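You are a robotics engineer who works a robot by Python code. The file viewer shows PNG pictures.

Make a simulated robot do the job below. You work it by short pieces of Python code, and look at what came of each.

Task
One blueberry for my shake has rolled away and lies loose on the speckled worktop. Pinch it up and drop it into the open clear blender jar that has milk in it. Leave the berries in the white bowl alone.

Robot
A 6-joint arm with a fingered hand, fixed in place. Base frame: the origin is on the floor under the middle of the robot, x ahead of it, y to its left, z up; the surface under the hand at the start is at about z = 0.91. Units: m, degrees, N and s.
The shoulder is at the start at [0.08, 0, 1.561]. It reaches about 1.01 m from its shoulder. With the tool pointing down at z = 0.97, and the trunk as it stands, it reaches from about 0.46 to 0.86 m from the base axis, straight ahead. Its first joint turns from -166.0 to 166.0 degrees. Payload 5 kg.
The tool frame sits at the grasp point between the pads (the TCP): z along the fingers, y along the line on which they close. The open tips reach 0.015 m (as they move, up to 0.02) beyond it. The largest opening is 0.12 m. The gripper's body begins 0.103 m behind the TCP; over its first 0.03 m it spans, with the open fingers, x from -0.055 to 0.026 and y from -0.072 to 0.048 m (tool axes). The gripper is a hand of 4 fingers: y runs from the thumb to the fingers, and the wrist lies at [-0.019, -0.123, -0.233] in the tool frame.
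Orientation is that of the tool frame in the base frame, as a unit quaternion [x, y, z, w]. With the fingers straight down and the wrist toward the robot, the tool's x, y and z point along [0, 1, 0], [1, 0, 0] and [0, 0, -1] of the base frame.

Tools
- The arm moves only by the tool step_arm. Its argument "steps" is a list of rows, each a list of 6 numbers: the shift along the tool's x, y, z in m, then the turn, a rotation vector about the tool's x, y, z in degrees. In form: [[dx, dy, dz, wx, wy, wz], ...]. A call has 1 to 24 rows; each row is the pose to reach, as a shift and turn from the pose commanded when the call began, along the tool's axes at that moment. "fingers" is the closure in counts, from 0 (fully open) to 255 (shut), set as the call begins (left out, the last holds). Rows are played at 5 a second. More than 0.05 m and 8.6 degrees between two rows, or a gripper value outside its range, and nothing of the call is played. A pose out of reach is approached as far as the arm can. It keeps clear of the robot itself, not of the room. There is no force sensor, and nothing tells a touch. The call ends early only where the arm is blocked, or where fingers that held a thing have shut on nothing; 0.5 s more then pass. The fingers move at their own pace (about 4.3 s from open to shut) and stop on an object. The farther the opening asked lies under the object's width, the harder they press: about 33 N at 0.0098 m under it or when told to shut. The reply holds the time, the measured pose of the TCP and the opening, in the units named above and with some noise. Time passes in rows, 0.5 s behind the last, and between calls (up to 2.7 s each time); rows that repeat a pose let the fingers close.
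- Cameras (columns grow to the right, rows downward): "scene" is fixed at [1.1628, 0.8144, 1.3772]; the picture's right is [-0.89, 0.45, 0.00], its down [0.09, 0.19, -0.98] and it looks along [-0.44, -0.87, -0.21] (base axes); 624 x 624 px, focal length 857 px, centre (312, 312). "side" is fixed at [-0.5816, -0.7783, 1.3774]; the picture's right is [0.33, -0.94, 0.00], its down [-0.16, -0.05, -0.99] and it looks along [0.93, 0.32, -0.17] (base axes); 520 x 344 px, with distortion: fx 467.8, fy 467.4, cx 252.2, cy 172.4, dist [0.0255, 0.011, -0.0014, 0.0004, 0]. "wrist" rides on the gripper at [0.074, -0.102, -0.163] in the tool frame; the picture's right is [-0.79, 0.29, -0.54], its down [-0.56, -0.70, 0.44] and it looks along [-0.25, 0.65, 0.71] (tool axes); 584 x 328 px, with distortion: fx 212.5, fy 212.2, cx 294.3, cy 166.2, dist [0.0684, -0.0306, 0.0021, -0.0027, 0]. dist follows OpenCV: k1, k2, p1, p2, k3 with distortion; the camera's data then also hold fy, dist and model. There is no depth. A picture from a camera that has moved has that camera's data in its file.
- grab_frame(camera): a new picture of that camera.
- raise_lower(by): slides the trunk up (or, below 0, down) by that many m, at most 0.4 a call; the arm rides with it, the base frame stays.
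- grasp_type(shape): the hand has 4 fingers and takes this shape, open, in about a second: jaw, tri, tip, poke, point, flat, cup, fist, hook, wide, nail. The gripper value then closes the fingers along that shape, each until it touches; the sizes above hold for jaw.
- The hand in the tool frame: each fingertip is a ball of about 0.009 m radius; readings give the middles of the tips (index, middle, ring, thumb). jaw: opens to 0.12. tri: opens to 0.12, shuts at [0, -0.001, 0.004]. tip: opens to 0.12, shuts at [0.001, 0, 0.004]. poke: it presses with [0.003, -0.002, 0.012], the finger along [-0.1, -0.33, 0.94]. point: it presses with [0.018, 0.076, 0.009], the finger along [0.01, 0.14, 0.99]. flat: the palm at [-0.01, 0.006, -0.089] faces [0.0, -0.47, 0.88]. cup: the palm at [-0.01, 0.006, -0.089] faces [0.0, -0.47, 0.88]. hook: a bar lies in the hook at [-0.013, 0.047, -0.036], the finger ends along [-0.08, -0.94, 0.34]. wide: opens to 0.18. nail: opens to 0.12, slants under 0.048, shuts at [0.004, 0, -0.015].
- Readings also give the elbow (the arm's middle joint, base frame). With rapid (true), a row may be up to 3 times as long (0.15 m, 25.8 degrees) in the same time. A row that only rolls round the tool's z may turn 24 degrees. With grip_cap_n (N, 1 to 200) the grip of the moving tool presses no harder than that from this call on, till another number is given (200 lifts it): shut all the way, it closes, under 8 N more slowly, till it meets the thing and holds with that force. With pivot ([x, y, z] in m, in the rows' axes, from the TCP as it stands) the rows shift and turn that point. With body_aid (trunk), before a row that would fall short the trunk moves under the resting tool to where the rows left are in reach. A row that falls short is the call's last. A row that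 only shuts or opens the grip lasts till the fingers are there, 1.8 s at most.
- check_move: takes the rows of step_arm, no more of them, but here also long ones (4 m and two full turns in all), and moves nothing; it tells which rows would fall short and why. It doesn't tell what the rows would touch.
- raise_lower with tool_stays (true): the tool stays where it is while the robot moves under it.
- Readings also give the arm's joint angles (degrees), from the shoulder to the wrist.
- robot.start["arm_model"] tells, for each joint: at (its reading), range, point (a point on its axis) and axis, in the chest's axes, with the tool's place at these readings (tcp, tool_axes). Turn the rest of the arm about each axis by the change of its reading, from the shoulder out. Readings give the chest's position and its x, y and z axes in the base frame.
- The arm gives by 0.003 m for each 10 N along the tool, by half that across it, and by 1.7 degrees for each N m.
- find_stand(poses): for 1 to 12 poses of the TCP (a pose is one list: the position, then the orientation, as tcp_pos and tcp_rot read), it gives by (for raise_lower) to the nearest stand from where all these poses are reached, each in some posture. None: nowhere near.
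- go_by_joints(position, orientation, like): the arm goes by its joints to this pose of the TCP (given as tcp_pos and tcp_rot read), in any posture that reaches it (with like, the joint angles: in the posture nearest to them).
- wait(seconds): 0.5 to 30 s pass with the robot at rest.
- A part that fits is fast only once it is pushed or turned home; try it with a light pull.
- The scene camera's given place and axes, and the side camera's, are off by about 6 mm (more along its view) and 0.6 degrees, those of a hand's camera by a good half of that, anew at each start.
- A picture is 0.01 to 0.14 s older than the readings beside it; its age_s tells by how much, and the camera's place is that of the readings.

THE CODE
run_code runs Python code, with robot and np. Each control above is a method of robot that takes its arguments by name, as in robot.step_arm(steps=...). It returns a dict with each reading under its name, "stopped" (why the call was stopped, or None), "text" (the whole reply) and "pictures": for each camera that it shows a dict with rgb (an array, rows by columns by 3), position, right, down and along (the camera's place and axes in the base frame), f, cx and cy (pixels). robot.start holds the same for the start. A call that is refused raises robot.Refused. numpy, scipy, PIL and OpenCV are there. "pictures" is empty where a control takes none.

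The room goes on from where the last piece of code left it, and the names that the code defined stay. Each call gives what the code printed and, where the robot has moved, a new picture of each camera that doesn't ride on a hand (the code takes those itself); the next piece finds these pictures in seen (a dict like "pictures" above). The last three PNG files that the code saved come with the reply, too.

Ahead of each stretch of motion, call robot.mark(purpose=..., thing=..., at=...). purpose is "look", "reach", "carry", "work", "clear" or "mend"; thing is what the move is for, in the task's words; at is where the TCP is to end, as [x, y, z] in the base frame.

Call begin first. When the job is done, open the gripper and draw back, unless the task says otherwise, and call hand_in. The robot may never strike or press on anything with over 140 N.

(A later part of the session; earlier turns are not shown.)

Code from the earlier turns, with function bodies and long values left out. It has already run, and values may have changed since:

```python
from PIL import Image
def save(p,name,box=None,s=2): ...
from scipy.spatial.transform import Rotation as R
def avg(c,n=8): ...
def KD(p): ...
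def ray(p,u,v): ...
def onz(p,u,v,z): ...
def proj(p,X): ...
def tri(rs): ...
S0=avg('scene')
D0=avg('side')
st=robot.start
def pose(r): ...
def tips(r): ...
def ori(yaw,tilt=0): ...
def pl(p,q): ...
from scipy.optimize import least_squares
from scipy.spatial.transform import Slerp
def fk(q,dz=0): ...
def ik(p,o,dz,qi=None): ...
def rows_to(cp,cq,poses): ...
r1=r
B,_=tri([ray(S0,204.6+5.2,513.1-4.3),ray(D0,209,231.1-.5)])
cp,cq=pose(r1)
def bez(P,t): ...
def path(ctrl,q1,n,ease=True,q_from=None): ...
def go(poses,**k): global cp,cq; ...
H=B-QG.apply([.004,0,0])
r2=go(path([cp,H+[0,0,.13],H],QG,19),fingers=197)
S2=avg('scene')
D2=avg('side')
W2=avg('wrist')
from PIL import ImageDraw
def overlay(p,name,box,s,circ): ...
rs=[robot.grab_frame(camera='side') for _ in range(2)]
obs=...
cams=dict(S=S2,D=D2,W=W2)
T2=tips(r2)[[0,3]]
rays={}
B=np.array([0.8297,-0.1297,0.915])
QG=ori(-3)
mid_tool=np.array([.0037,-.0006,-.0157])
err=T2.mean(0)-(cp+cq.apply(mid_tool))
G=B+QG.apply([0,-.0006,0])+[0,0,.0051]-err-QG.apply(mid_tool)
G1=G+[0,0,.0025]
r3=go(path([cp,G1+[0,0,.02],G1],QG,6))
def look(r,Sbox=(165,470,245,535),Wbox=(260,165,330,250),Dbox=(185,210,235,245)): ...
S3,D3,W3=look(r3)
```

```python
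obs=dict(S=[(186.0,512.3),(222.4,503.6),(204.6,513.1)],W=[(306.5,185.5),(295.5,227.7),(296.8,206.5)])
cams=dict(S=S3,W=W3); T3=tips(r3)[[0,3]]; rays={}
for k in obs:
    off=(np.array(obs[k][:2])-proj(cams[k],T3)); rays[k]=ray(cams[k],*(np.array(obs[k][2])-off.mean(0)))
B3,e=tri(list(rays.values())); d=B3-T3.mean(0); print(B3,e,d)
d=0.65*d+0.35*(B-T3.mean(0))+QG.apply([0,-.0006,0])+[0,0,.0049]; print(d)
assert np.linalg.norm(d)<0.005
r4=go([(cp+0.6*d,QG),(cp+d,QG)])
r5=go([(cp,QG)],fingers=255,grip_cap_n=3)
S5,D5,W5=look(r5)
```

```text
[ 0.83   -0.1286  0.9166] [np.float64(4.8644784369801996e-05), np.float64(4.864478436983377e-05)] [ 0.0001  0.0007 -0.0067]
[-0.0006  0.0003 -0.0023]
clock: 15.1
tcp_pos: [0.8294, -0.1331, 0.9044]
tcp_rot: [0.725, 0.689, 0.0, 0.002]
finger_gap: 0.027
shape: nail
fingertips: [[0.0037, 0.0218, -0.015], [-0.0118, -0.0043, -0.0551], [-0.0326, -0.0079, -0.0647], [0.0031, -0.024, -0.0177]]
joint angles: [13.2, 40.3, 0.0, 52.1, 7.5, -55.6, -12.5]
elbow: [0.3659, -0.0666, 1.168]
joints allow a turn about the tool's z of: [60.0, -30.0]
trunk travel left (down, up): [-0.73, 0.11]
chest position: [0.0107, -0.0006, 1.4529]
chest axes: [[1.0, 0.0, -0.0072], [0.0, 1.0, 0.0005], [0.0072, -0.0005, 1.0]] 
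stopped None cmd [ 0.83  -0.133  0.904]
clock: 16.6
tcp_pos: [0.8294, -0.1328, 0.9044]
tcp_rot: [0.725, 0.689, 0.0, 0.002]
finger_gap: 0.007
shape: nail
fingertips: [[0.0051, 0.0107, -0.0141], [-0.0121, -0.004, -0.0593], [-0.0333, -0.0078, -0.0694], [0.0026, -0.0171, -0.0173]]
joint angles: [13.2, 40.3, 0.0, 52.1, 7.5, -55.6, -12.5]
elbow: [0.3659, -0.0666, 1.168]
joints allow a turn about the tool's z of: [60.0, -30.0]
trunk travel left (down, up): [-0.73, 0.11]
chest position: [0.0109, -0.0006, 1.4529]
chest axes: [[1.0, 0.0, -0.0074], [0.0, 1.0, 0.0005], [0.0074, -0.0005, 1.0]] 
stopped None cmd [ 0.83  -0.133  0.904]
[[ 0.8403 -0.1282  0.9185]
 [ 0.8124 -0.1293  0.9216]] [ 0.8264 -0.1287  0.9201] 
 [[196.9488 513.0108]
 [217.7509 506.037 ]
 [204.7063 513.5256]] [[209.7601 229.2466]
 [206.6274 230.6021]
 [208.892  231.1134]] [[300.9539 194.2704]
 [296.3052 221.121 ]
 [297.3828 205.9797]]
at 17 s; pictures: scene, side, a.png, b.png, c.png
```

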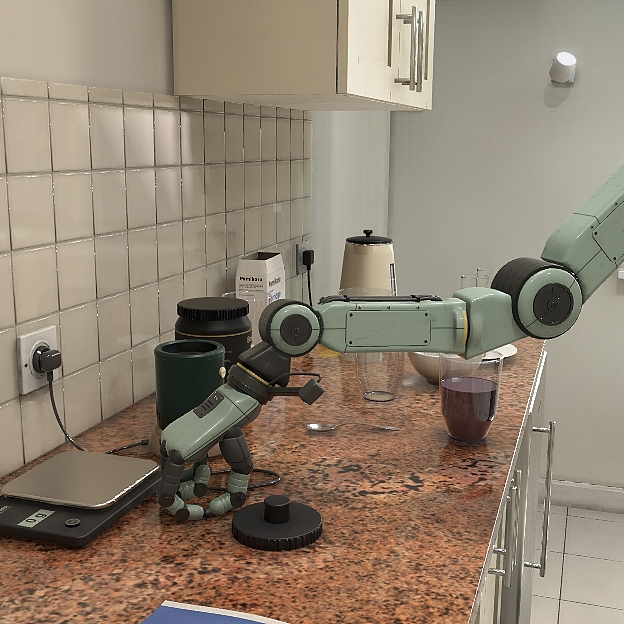

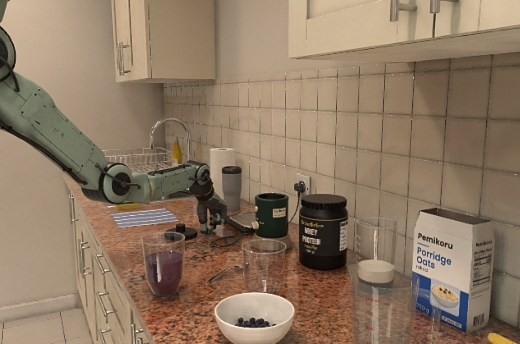

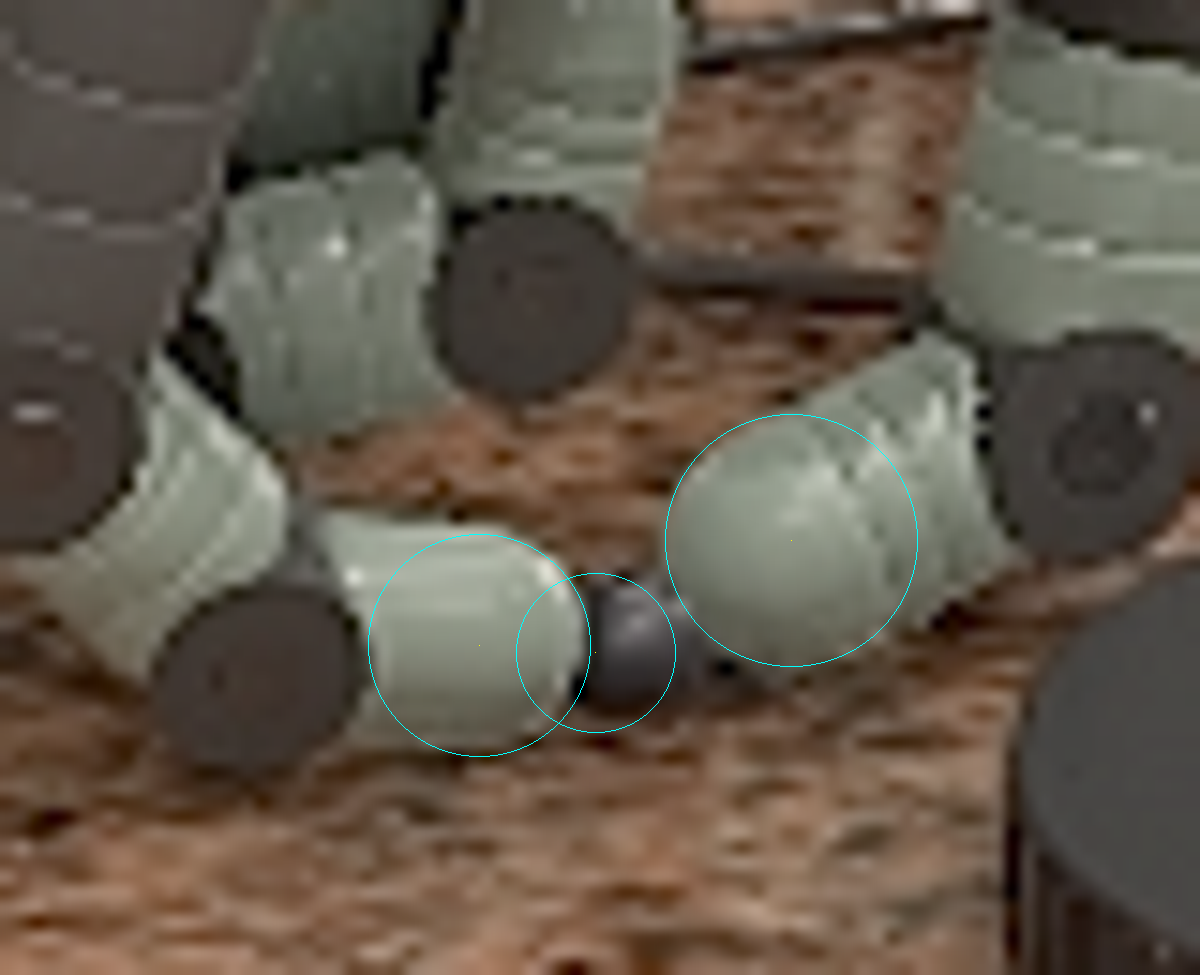

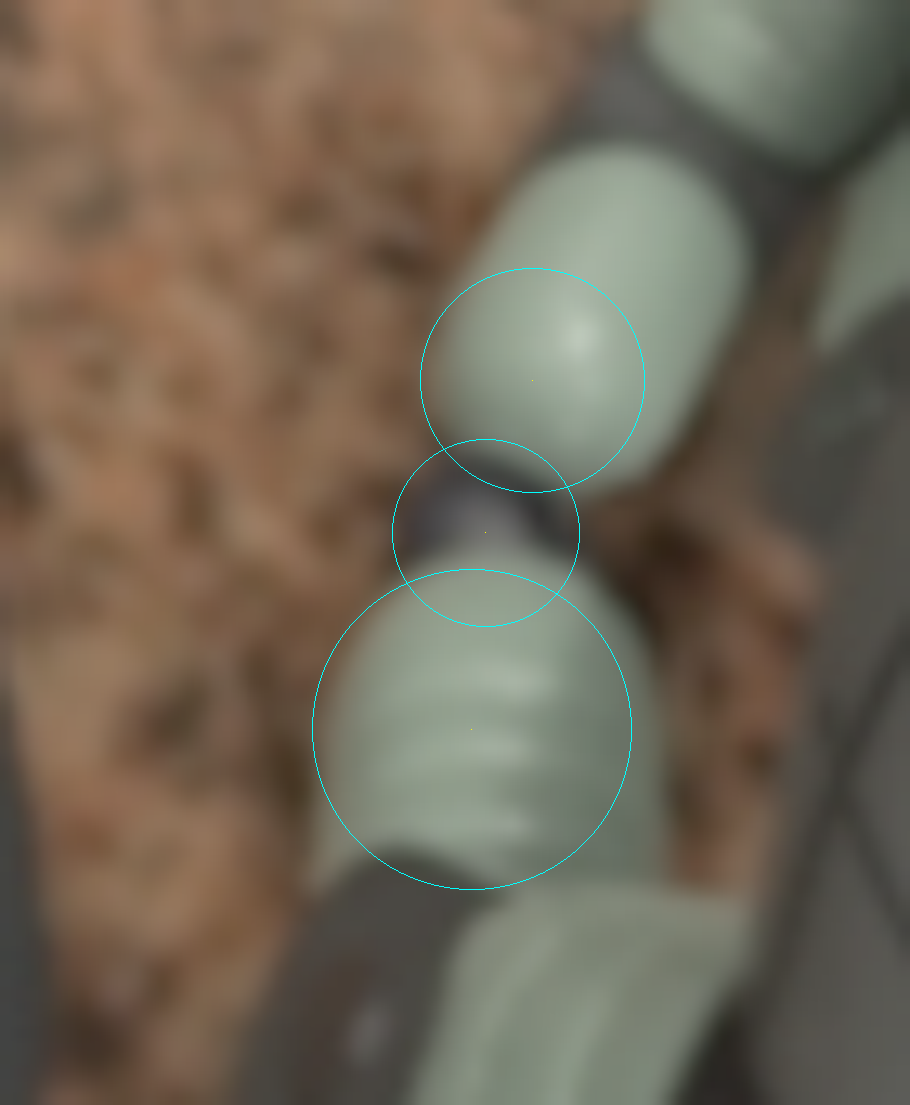

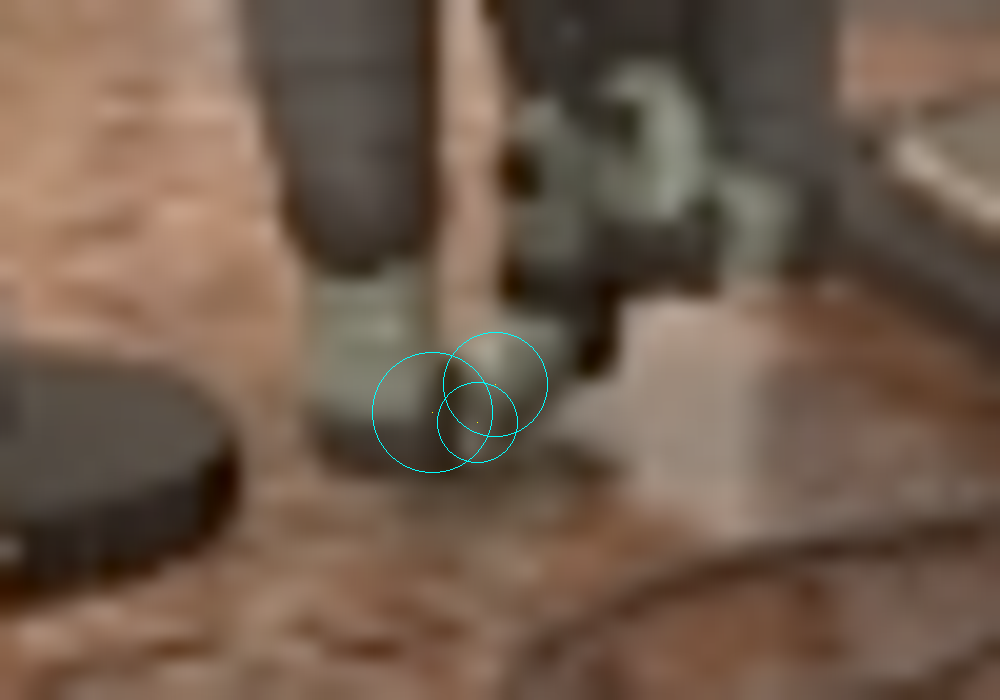

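```python
robot.mark(purpose="carry",thing="loose blueberry",at=[0.535,-0.705,1.075])
p0=cp.copy()
r6=go([(p0+[0,0,z],QG) for z in (.003,.009,.017,.025,.033)])
S6,D6,W6=look(r6,Sbox=(165,460,245,525))
```

```text
clock: 18.0
tcp_pos: [0.8288, -0.1324, 0.9373]
tcp_rot: [0.725, 0.689, 0.0, 0.002]
finger_gap: 0.0059
shape: nail
fingertips: [[0.0051, 0.0107, -0.0141], [-0.0119, -0.0041, -0.0627], [-0.0322, -0.0062, -0.0723], [0.0032, -0.0165, -0.0184]]
joint angles: [13.1, 39.9, 0.0, 58.5, 6.9, -61.5, -11.5]
elbow: [0.3644, -0.0682, 1.1654]
joints allow a turn about the tool's z of: [70.0, -40.0]
trunk travel left (down, up): [-0.73, 0.11]
chest position: [0.0107, -0.0006, 1.4529]
chest axes: [[1.0, 0.0, -0.0072], [0.0, 1.0, 0.0005], [0.0072, -0.0005, 1.0]] 
stopped None cmd [ 0.83  -0.133  0.937]
[[ 0.8397 -0.1278  0.9514]
 [ 0.8124 -0.1283  0.9556]] [ 0.8261 -0.1281  0.9535] 
 [[196.8199 488.1384]
 [217.431  480.8338]
 [204.7063 513.5256]] [[209.4361 220.0241]
 [206.2045 220.8498]
 [208.892  231.1134]] [[303.3662 193.9212]
 [299.4034 219.338 ]
 [282.3299 215.2601]]
at 18 s; pictures: scene, side, a.png, b.png, c.png
```

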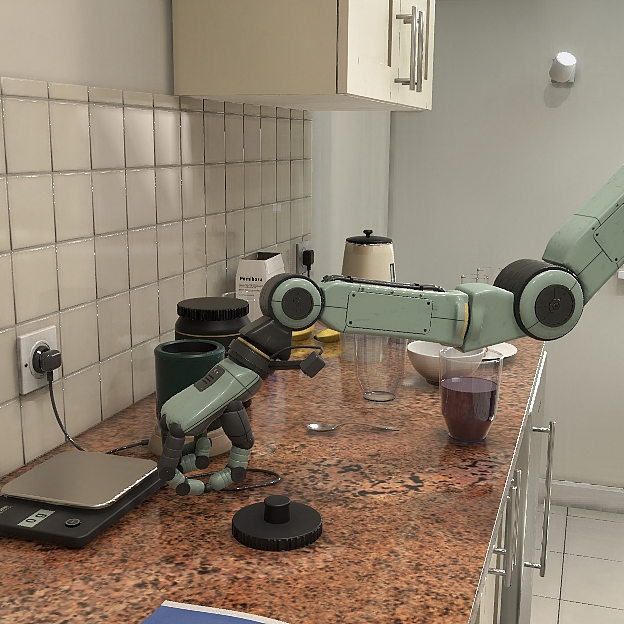

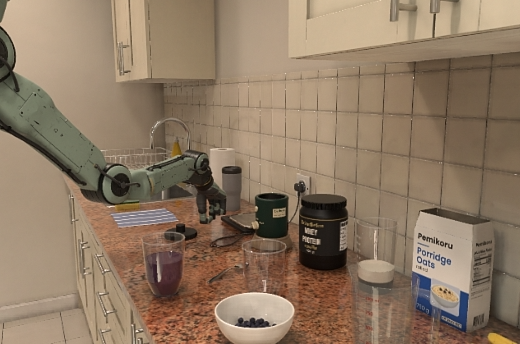

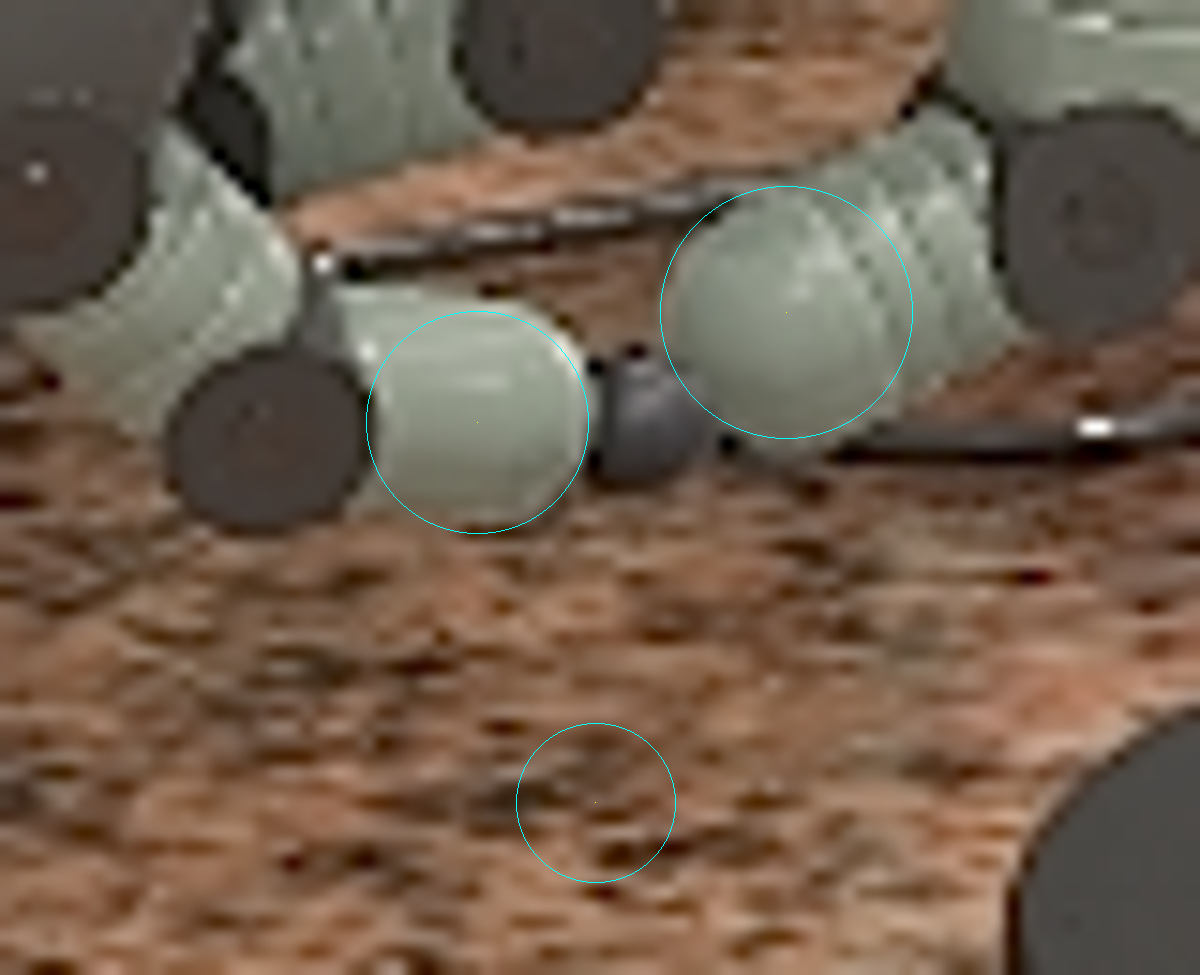

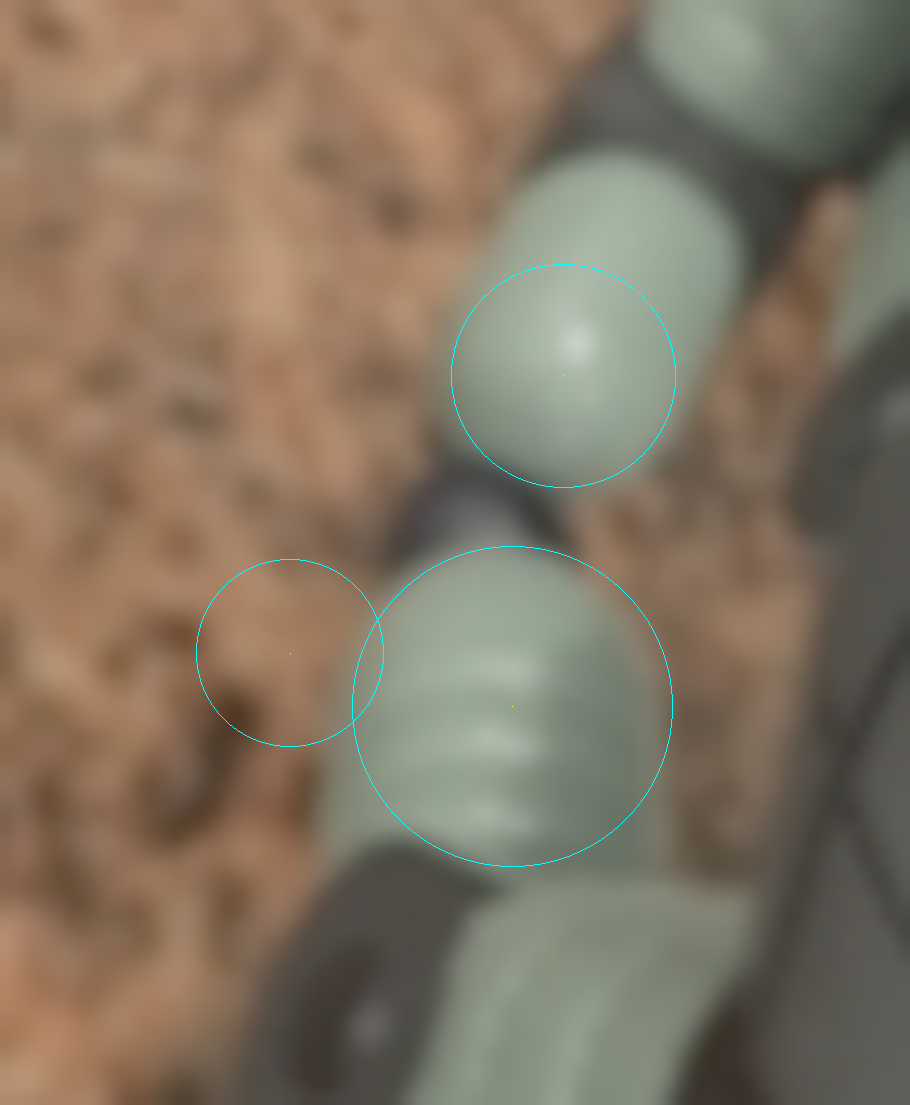

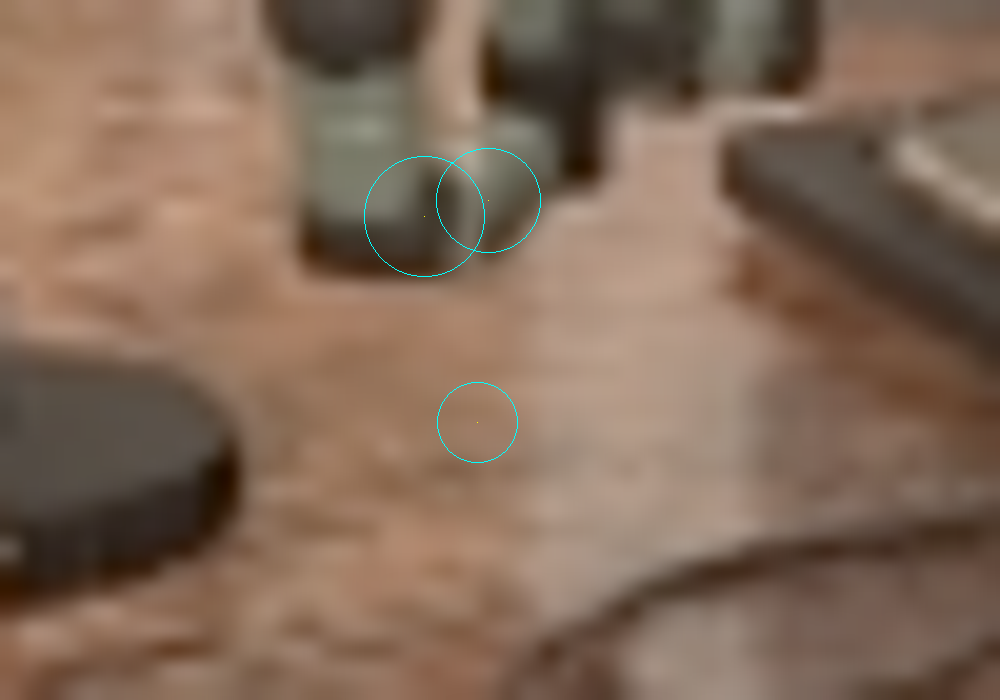

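```python
def adj(p,x):
    q=dict(p); Rr=R.from_rotvec(x[:3])
    for k in ['right','down','along']: q[k]=Rr.apply(p[k])
    q['position']=p['position']+x[3:6]; return q
XS=np.r_[tips(st)[[0,3]],tips(r1)[[0,3]],T2,T3]; US=np.array([(340.8,174.7),(457.7,171.3),(336,289.3),(453.7,279.2),(184.6,484.5),(222.3,478.4),(186,512.3),(222.4,503.6)])
XD=np.r_[tips(st)[[0,3]],T2]; UD=np.array([(132.3,105.2),(109.3,105.8),(213.2,218.3),(205.6,220.8)])
pairs=dict(jar=((246.8,295.7),(376.85,222.9)),tub=((213,303.5),(324,199)),base=((190,348),(271.7,196)),knob=((277,499.5),(180.6,225)),smo=((471,355),(163.5,238)),emp=((381.5,327),(264,246)),bowl=((446,348),(254.7,310.5)),cab=((347,93.5),(289,57.5)))
def f(x):
    S,D=adj(S0,x[:6]),adj(D0,x[6:]); res=[(proj(S,XS)-US).ravel()/1.0,(proj(D,XD)-UD).ravel()/.5]
    for a,b in pairs.values():
        (o1,d1),(o2,d2)=ray(S,*a),ray(D,*b); n=np.cross(d1,d2); res.append([(o1-o2)@n/np.linalg.norm(n)/.002])
    res.append(x/np.tile([.007]*3+[.005]*3,2)); return np.concatenate(res)
s=least_squares(f,np.zeros(12),diff_step=None,x_scale=.005); SC,DC=adj(S0,s.x[:6]),adj(D0,s.x[6:]); xc=s.x; print(s.x,np.abs(s.fun).max())
O={k:tri([ray(SC,*a),ray(DC,*b)])[0] for k,(a,b) in pairs.items()}; print(O)
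J=O['jar']; QJ=ori(-52,12); bt=np.array([.004,-.003,-.011])
HJ=J+[0,0,.035]-QJ.apply(bt)
PJ=path([cp,[.825,-.135,1.17],[.66,-.40,1.16],[HJ[0]+.005,HJ[1]+.06,1.165],HJ],QJ,24)
qq=np.array(r6['joint angles']); last=cp
for p,o in PJ:
    qq,e=ik(p,o,-.11,qq); pts=fk(qq,-.11)[2]
    print(p.round(3),round(np.linalg.norm(p-last),3),'base',round(np.linalg.norm((p-O['base'])[:2]),3),'tub',round(np.linalg.norm((p-O['tub'])[:2]),3),'el',pts[3].round(2),'wr',pts[5].round(2),round(e,4)); last=p
print(robot.check_move(steps=rows_to(cp,cq,PJ))['text'])
```

```text
[-0.0048  0.012  -0.0019 -0.0006  0.0044 -0.0039  0.0059  0.0009 -0.0004
  0.0009  0.0012 -0.0025] 1.7090429361261907
{'jar': array([ 0.5342, -0.7029,  1.0727]), 'tub': array([ 0.6589, -0.5534,  1.0935]), 'base': array([ 0.7629, -0.3732,  1.0669]), 'knob': array([ 0.7625, -0.0586,  0.9489]), 'smo': array([ 0.35  , -0.2328,  1.0437]), 'emp': array([ 0.3676, -0.474 ,  1.0427]), 'bowl': array([ 0.1956, -0.5111,  0.9766]), 'cab': array([ 0.4235, -0.514 ,  1.4517])}
[ 0.83  -0.133  0.941] 0.004 base 0.249 tub 0.454 el [ 0.37 -0.07  1.17] wr [ 0.71 -0.15  1.17] 0.0
[ 0.829 -0.134  0.952] 0.011 base 0.249 tub 0.453 el [ 0.37 -0.07  1.17] wr [ 0.7  -0.14  1.18] 0.0
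[ 0.828 -0.135  0.97 ] 0.018 base 0.246 tub 0.451 el [ 0.37 -0.07  1.17] wr [ 0.7  -0.14  1.2 ] 0.0
[ 0.825 -0.14   0.993] 0.024 base 0.241 tub 0.445 el [ 0.37 -0.07  1.17] wr [ 0.7  -0.14  1.22] 0.0
[ 0.818 -0.15   1.019] 0.029 base 0.23 tub 0.434 el [ 0.37 -0.07  1.17] wr [ 0.69 -0.15  1.25] 0.0
[ 0.808 -0.166  1.047] 0.034 base 0.212 tub 0.415 el [ 0.36 -0.07  1.17] wr [ 0.68 -0.16  1.28] 0.0
[ 0.794 -0.189  1.073] 0.038 base 0.187 tub 0.388 el [ 0.36 -0.08  1.16] wr [ 0.66 -0.17  1.3 ] 0.0
[ 0.776 -0.219  1.095] 0.041 base 0.155 tub 0.355 el [ 0.36 -0.1   1.16] wr [ 0.64 -0.2   1.32] 0.0
[ 0.756 -0.253  1.113] 0.044 base 0.12 tub 0.315 el [ 0.35 -0.11  1.16] wr [ 0.62 -0.22  1.34] 0.0
[ 0.734 -0.291  1.126] 0.046 base 0.087 tub 0.273 el [ 0.34 -0.13  1.16] wr [ 0.6  -0.25  1.35] 0.0
[ 0.711 -0.331  1.136] 0.047 base 0.067 tub 0.229 el [ 0.33 -0.14  1.16] wr [ 0.57 -0.28  1.36] 0.0
[ 0.688 -0.372  1.143] 0.048 base 0.075 tub 0.184 el [ 0.32 -0.16  1.16] wr [ 0.55 -0.32  1.36] 0.0
[ 0.666 -0.414  1.147] 0.048 base 0.105 tub 0.14 el [ 0.31 -0.18  1.16] wr [ 0.53 -0.35  1.36] 0.0
[ 0.644 -0.455  1.149] 0.047 base 0.145 tub 0.099 el [ 0.3  -0.2   1.17] wr [ 0.51 -0.38  1.36] 0.0
[ 0.623 -0.496  1.149] 0.046 base 0.186 tub 0.068 el [ 0.29 -0.21  1.17] wr [ 0.49 -0.42  1.36] 0.0
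[ 0.603 -0.535  1.148] 0.044 base 0.227 tub 0.058 el [ 0.28 -0.23  1.18] wr [ 0.47 -0.45  1.36] 0.0
[ 0.586 -0.572  1.144] 0.041 base 0.266 tub 0.075 el [ 0.27 -0.24  1.18] wr [ 0.46 -0.48  1.35] 0.0
[ 0.57  -0.606  1.139] 0.038 base 0.302 tub 0.103 el [ 0.27 -0.26  1.19] wr [ 0.44 -0.5   1.35] 0.0
[ 0.557 -0.636  1.133] 0.034 base 0.334 tub 0.131 el [ 0.26 -0.27  1.2 ] wr [ 0.43 -0.53  1.34] 0.0
[ 0.547 -0.663  1.125] 0.029 base 0.361 tub 0.156 el [ 0.25 -0.28  1.21] wr [ 0.42 -0.55  1.33] 0.0
[ 0.54  -0.683  1.116] 0.024 base 0.382 tub 0.176 el [ 0.25 -0.29  1.22] wr [ 0.42 -0.57  1.32] 0.0
[ 0.536 -0.698  1.108] 0.018 base 0.396 tub 0.19 el [ 0.25 -0.29  1.22] wr [ 0.42 -0.58  1.31] 0.0
[ 0.535 -0.707  1.1  ] 0.011 base 0.404 tub 0.197 el [ 0.25 -0.3   1.23] wr [ 0.41 -0.59  1.3 ] 0.0
[ 0.534 -0.709  1.098] 0.004 base 0.407 tub 0.2 el [ 0.25 -0.3   1.23] wr [ 0.42 -0.59  1.3 ] 0.0
every row is in reach
fingertips at the last pose, as now bent (base frame): [[0.541, -0.711, 1.116], [0.513, -0.703, 1.159], [0.493, -0.712, 1.168], [0.524, -0.692, 1.112]]
at 18 s; pictures: scene, side
```

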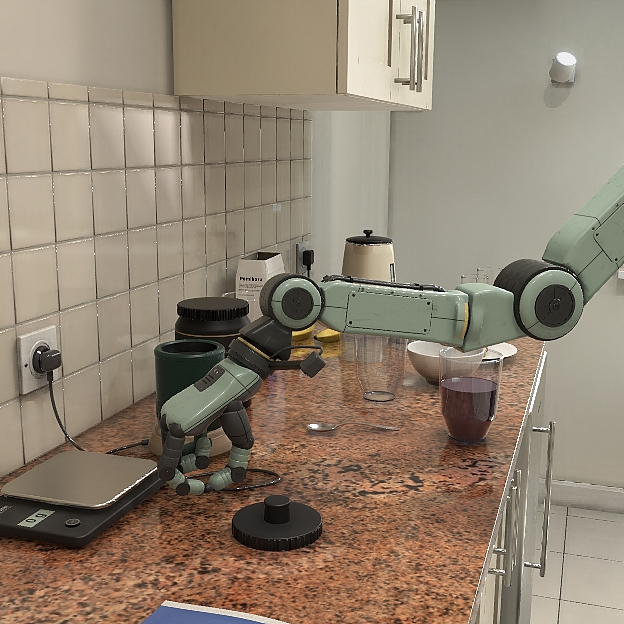

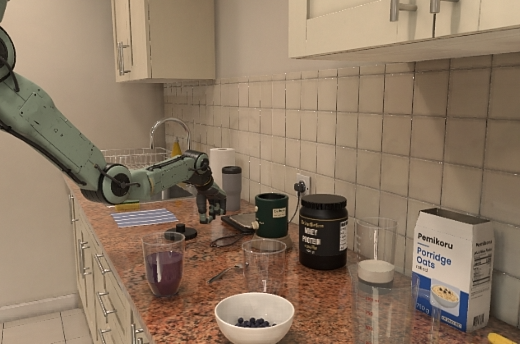

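```python
HJ=J+[0,0,.024]-QJ.apply(bt)
PJ=path([cp,[.825,-.135,1.165],[.66,-.40,1.15],[HJ[0]+.005,HJ[1]+.06,1.158],HJ],QJ,24)
robot.mark(purpose="carry",thing="loose blueberry",at=[float(x) for x in HJ])
r7=go(PJ)
S7,D7,W7=avg('scene',4),avg('side',4),avg('wrist',4)
save(S7,'a.png',(190,220,310,390),7); save(D7,'b.png',(320,160,440,310),8); save(W7,'c.png',(180,100,420,328),5)
print(proj(SC,tips(r7)[[0,3]]),proj(DC,tips(r7)[[0,3]]),proj(W7,J))
```

```text
clock: 23.8
tcp_pos: [0.534, -0.7086, 1.087]
tcp_rot: [0.941, 0.324, 0.035, 0.098]
finger_gap: 0.0059
shape: nail
fingertips: [[0.0051, 0.0099, -0.0135], [-0.0119, -0.0041, -0.0627], [-0.0322, -0.0062, -0.0723], [0.0032, -0.0165, -0.0184]]
joint angles: [59.6, 48.4, 0.0, 62.7, 6.2, -62.0, -8.1]
elbow: [0.2455, -0.2848, 1.2079]
joints allow a turn about the tool's z of: [70.0, -40.0]
trunk travel left (down, up): [-0.73, 0.11]
chest position: [-0.0006, -0.0189, 1.4537]
chest axes: [[1.0, 0.0, -0.0003], [0.0, 0.9999, 0.0132], [0.0003, -0.0132, 0.9999]] 
stopped None cmd [ 0.5342 -0.7094  1.0866]
[[241.3619 280.8101]
 [253.9428 282.0785]] [[381.2187 209.9196]
 [371.8443 211.3391]] [[281.2183 218.7887]]
at 24 s; pictures: scene, side, a.png, b.png, c.png
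```

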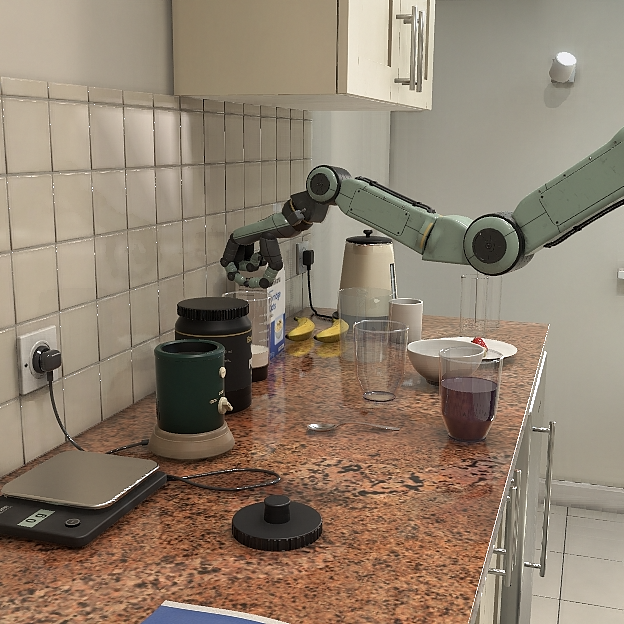

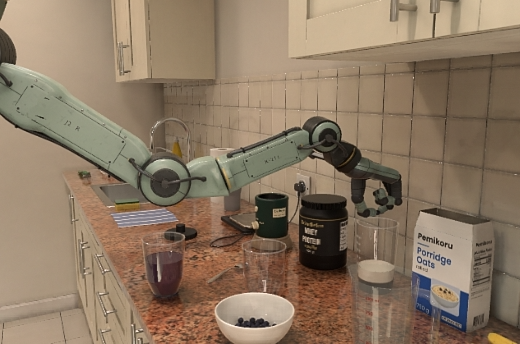

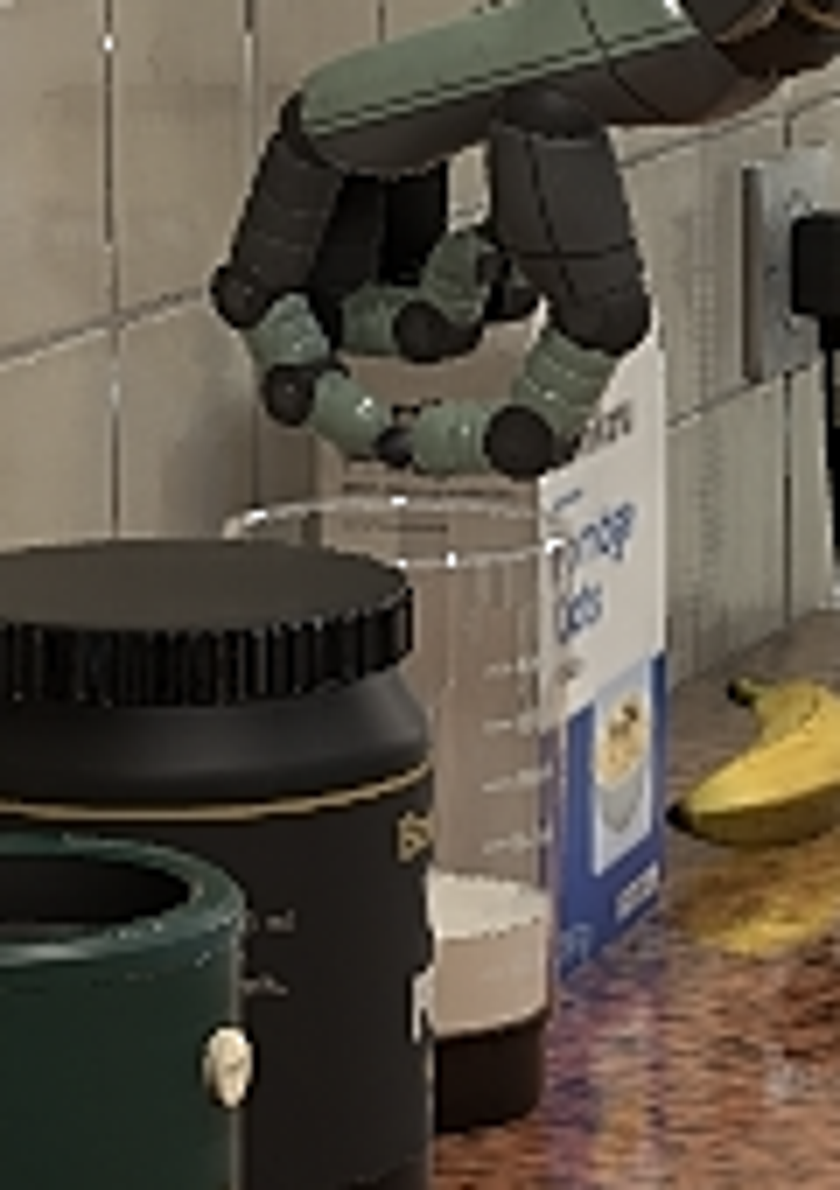

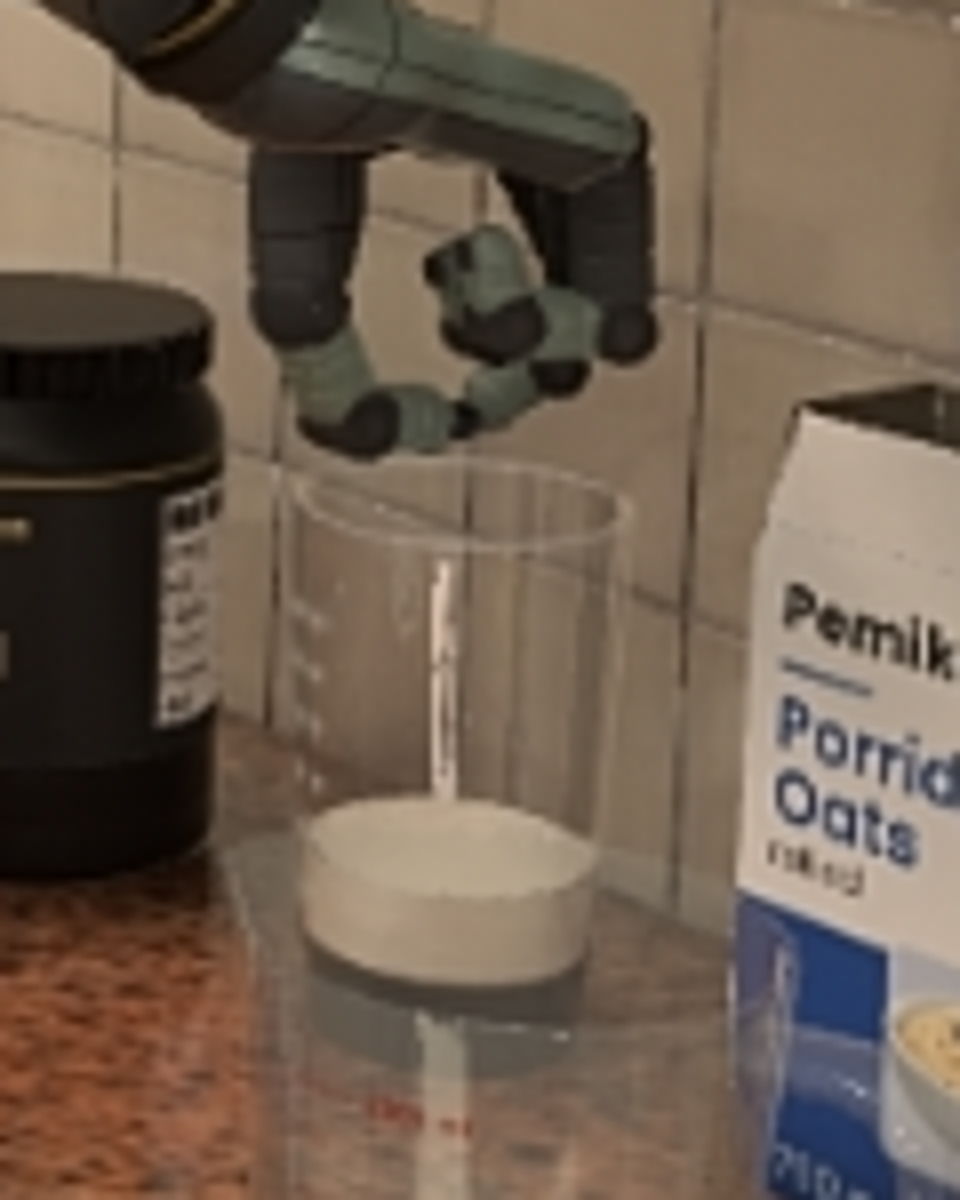

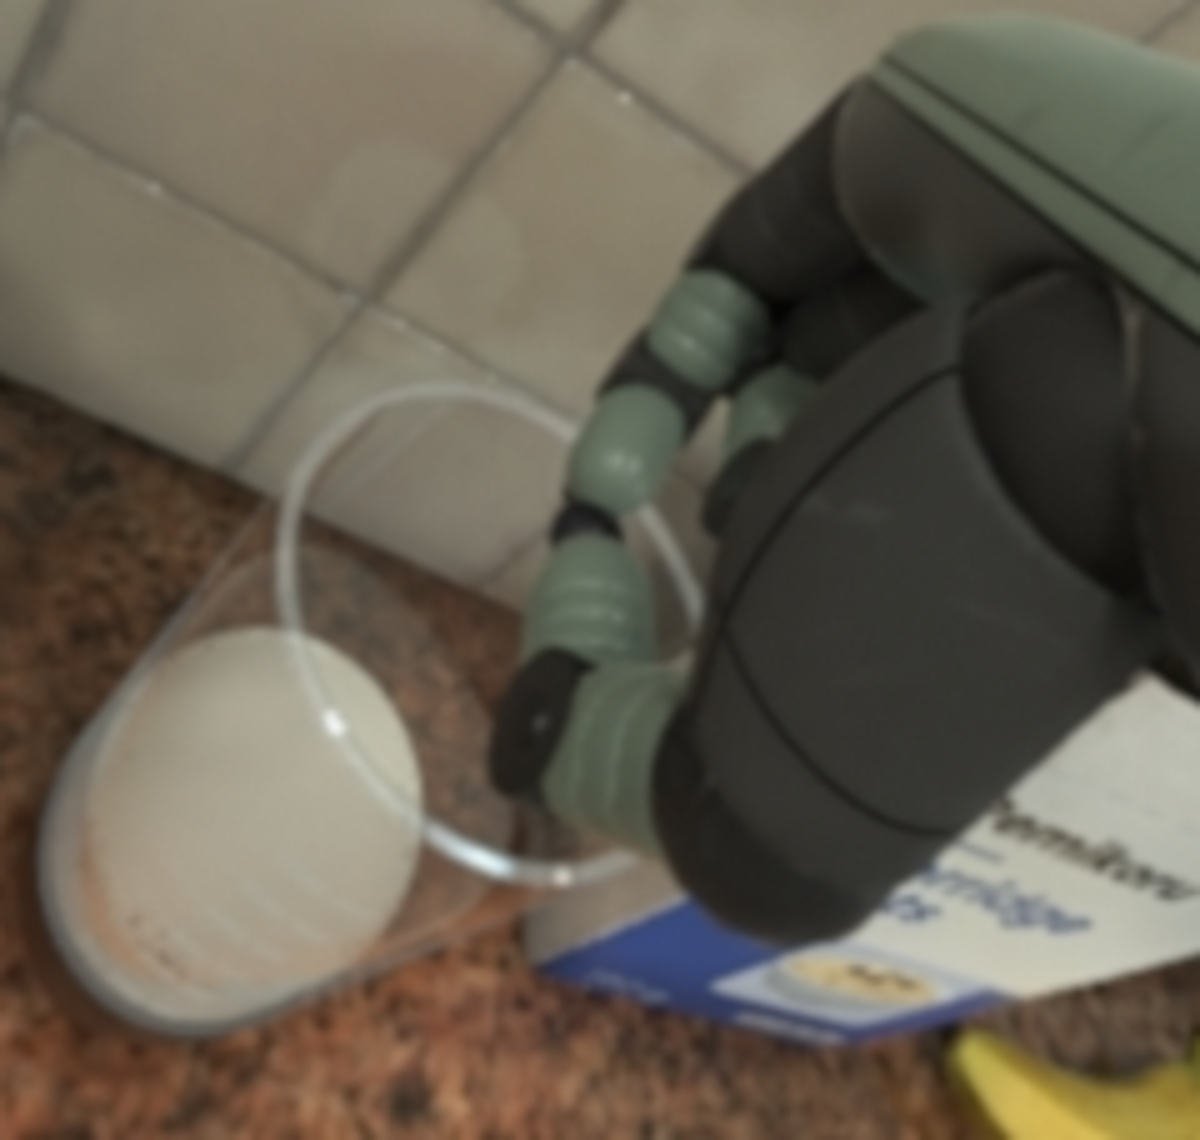

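```python
robot.mark(purpose="clear",thing="loose blueberry",at=[float(x) for x in cp])
r8=go([(cp,cq)],fingers=190)
S8,D8,W8=avg('scene',4),avg('side',4),avg('wrist',4)
save(S8,'a.png',(190,220,310,390),7); save(D8,'b.png',(320,160,440,310),8); save(W8,'c.png',(180,100,420,328),5)
```

```text
clock: 25.4
tcp_pos: [0.5339, -0.7088, 1.087]
tcp_rot: [0.941, 0.322, 0.034, 0.098]
finger_gap: 0.0306
shape: nail
fingertips: [[0.0035, 0.0242, -0.0143], [-0.0128, -0.0037, -0.0558], [-0.0326, -0.007, -0.0663], [0.0026, -0.0257, -0.0169]]
joint angles: [59.6, 48.4, 0.0, 62.8, 6.2, -62.1, -8.1]
elbow: [0.2455, -0.2848, 1.2079]
joints allow a turn about the tool's z of: [70.0, -40.0]
trunk travel left (down, up): [-0.73, 0.11]
chest position: [-0.0006, -0.0192, 1.4538]
chest axes: [[1.0, 0.0, -0.0003], [0.0, 0.9999, 0.0134], [0.0003, -0.0134, 0.9999]] 
stopped None cmd [ 0.5342 -0.7094  1.0866]
at 26 s; pictures: scene, side, a.png, b.png, c.png
```

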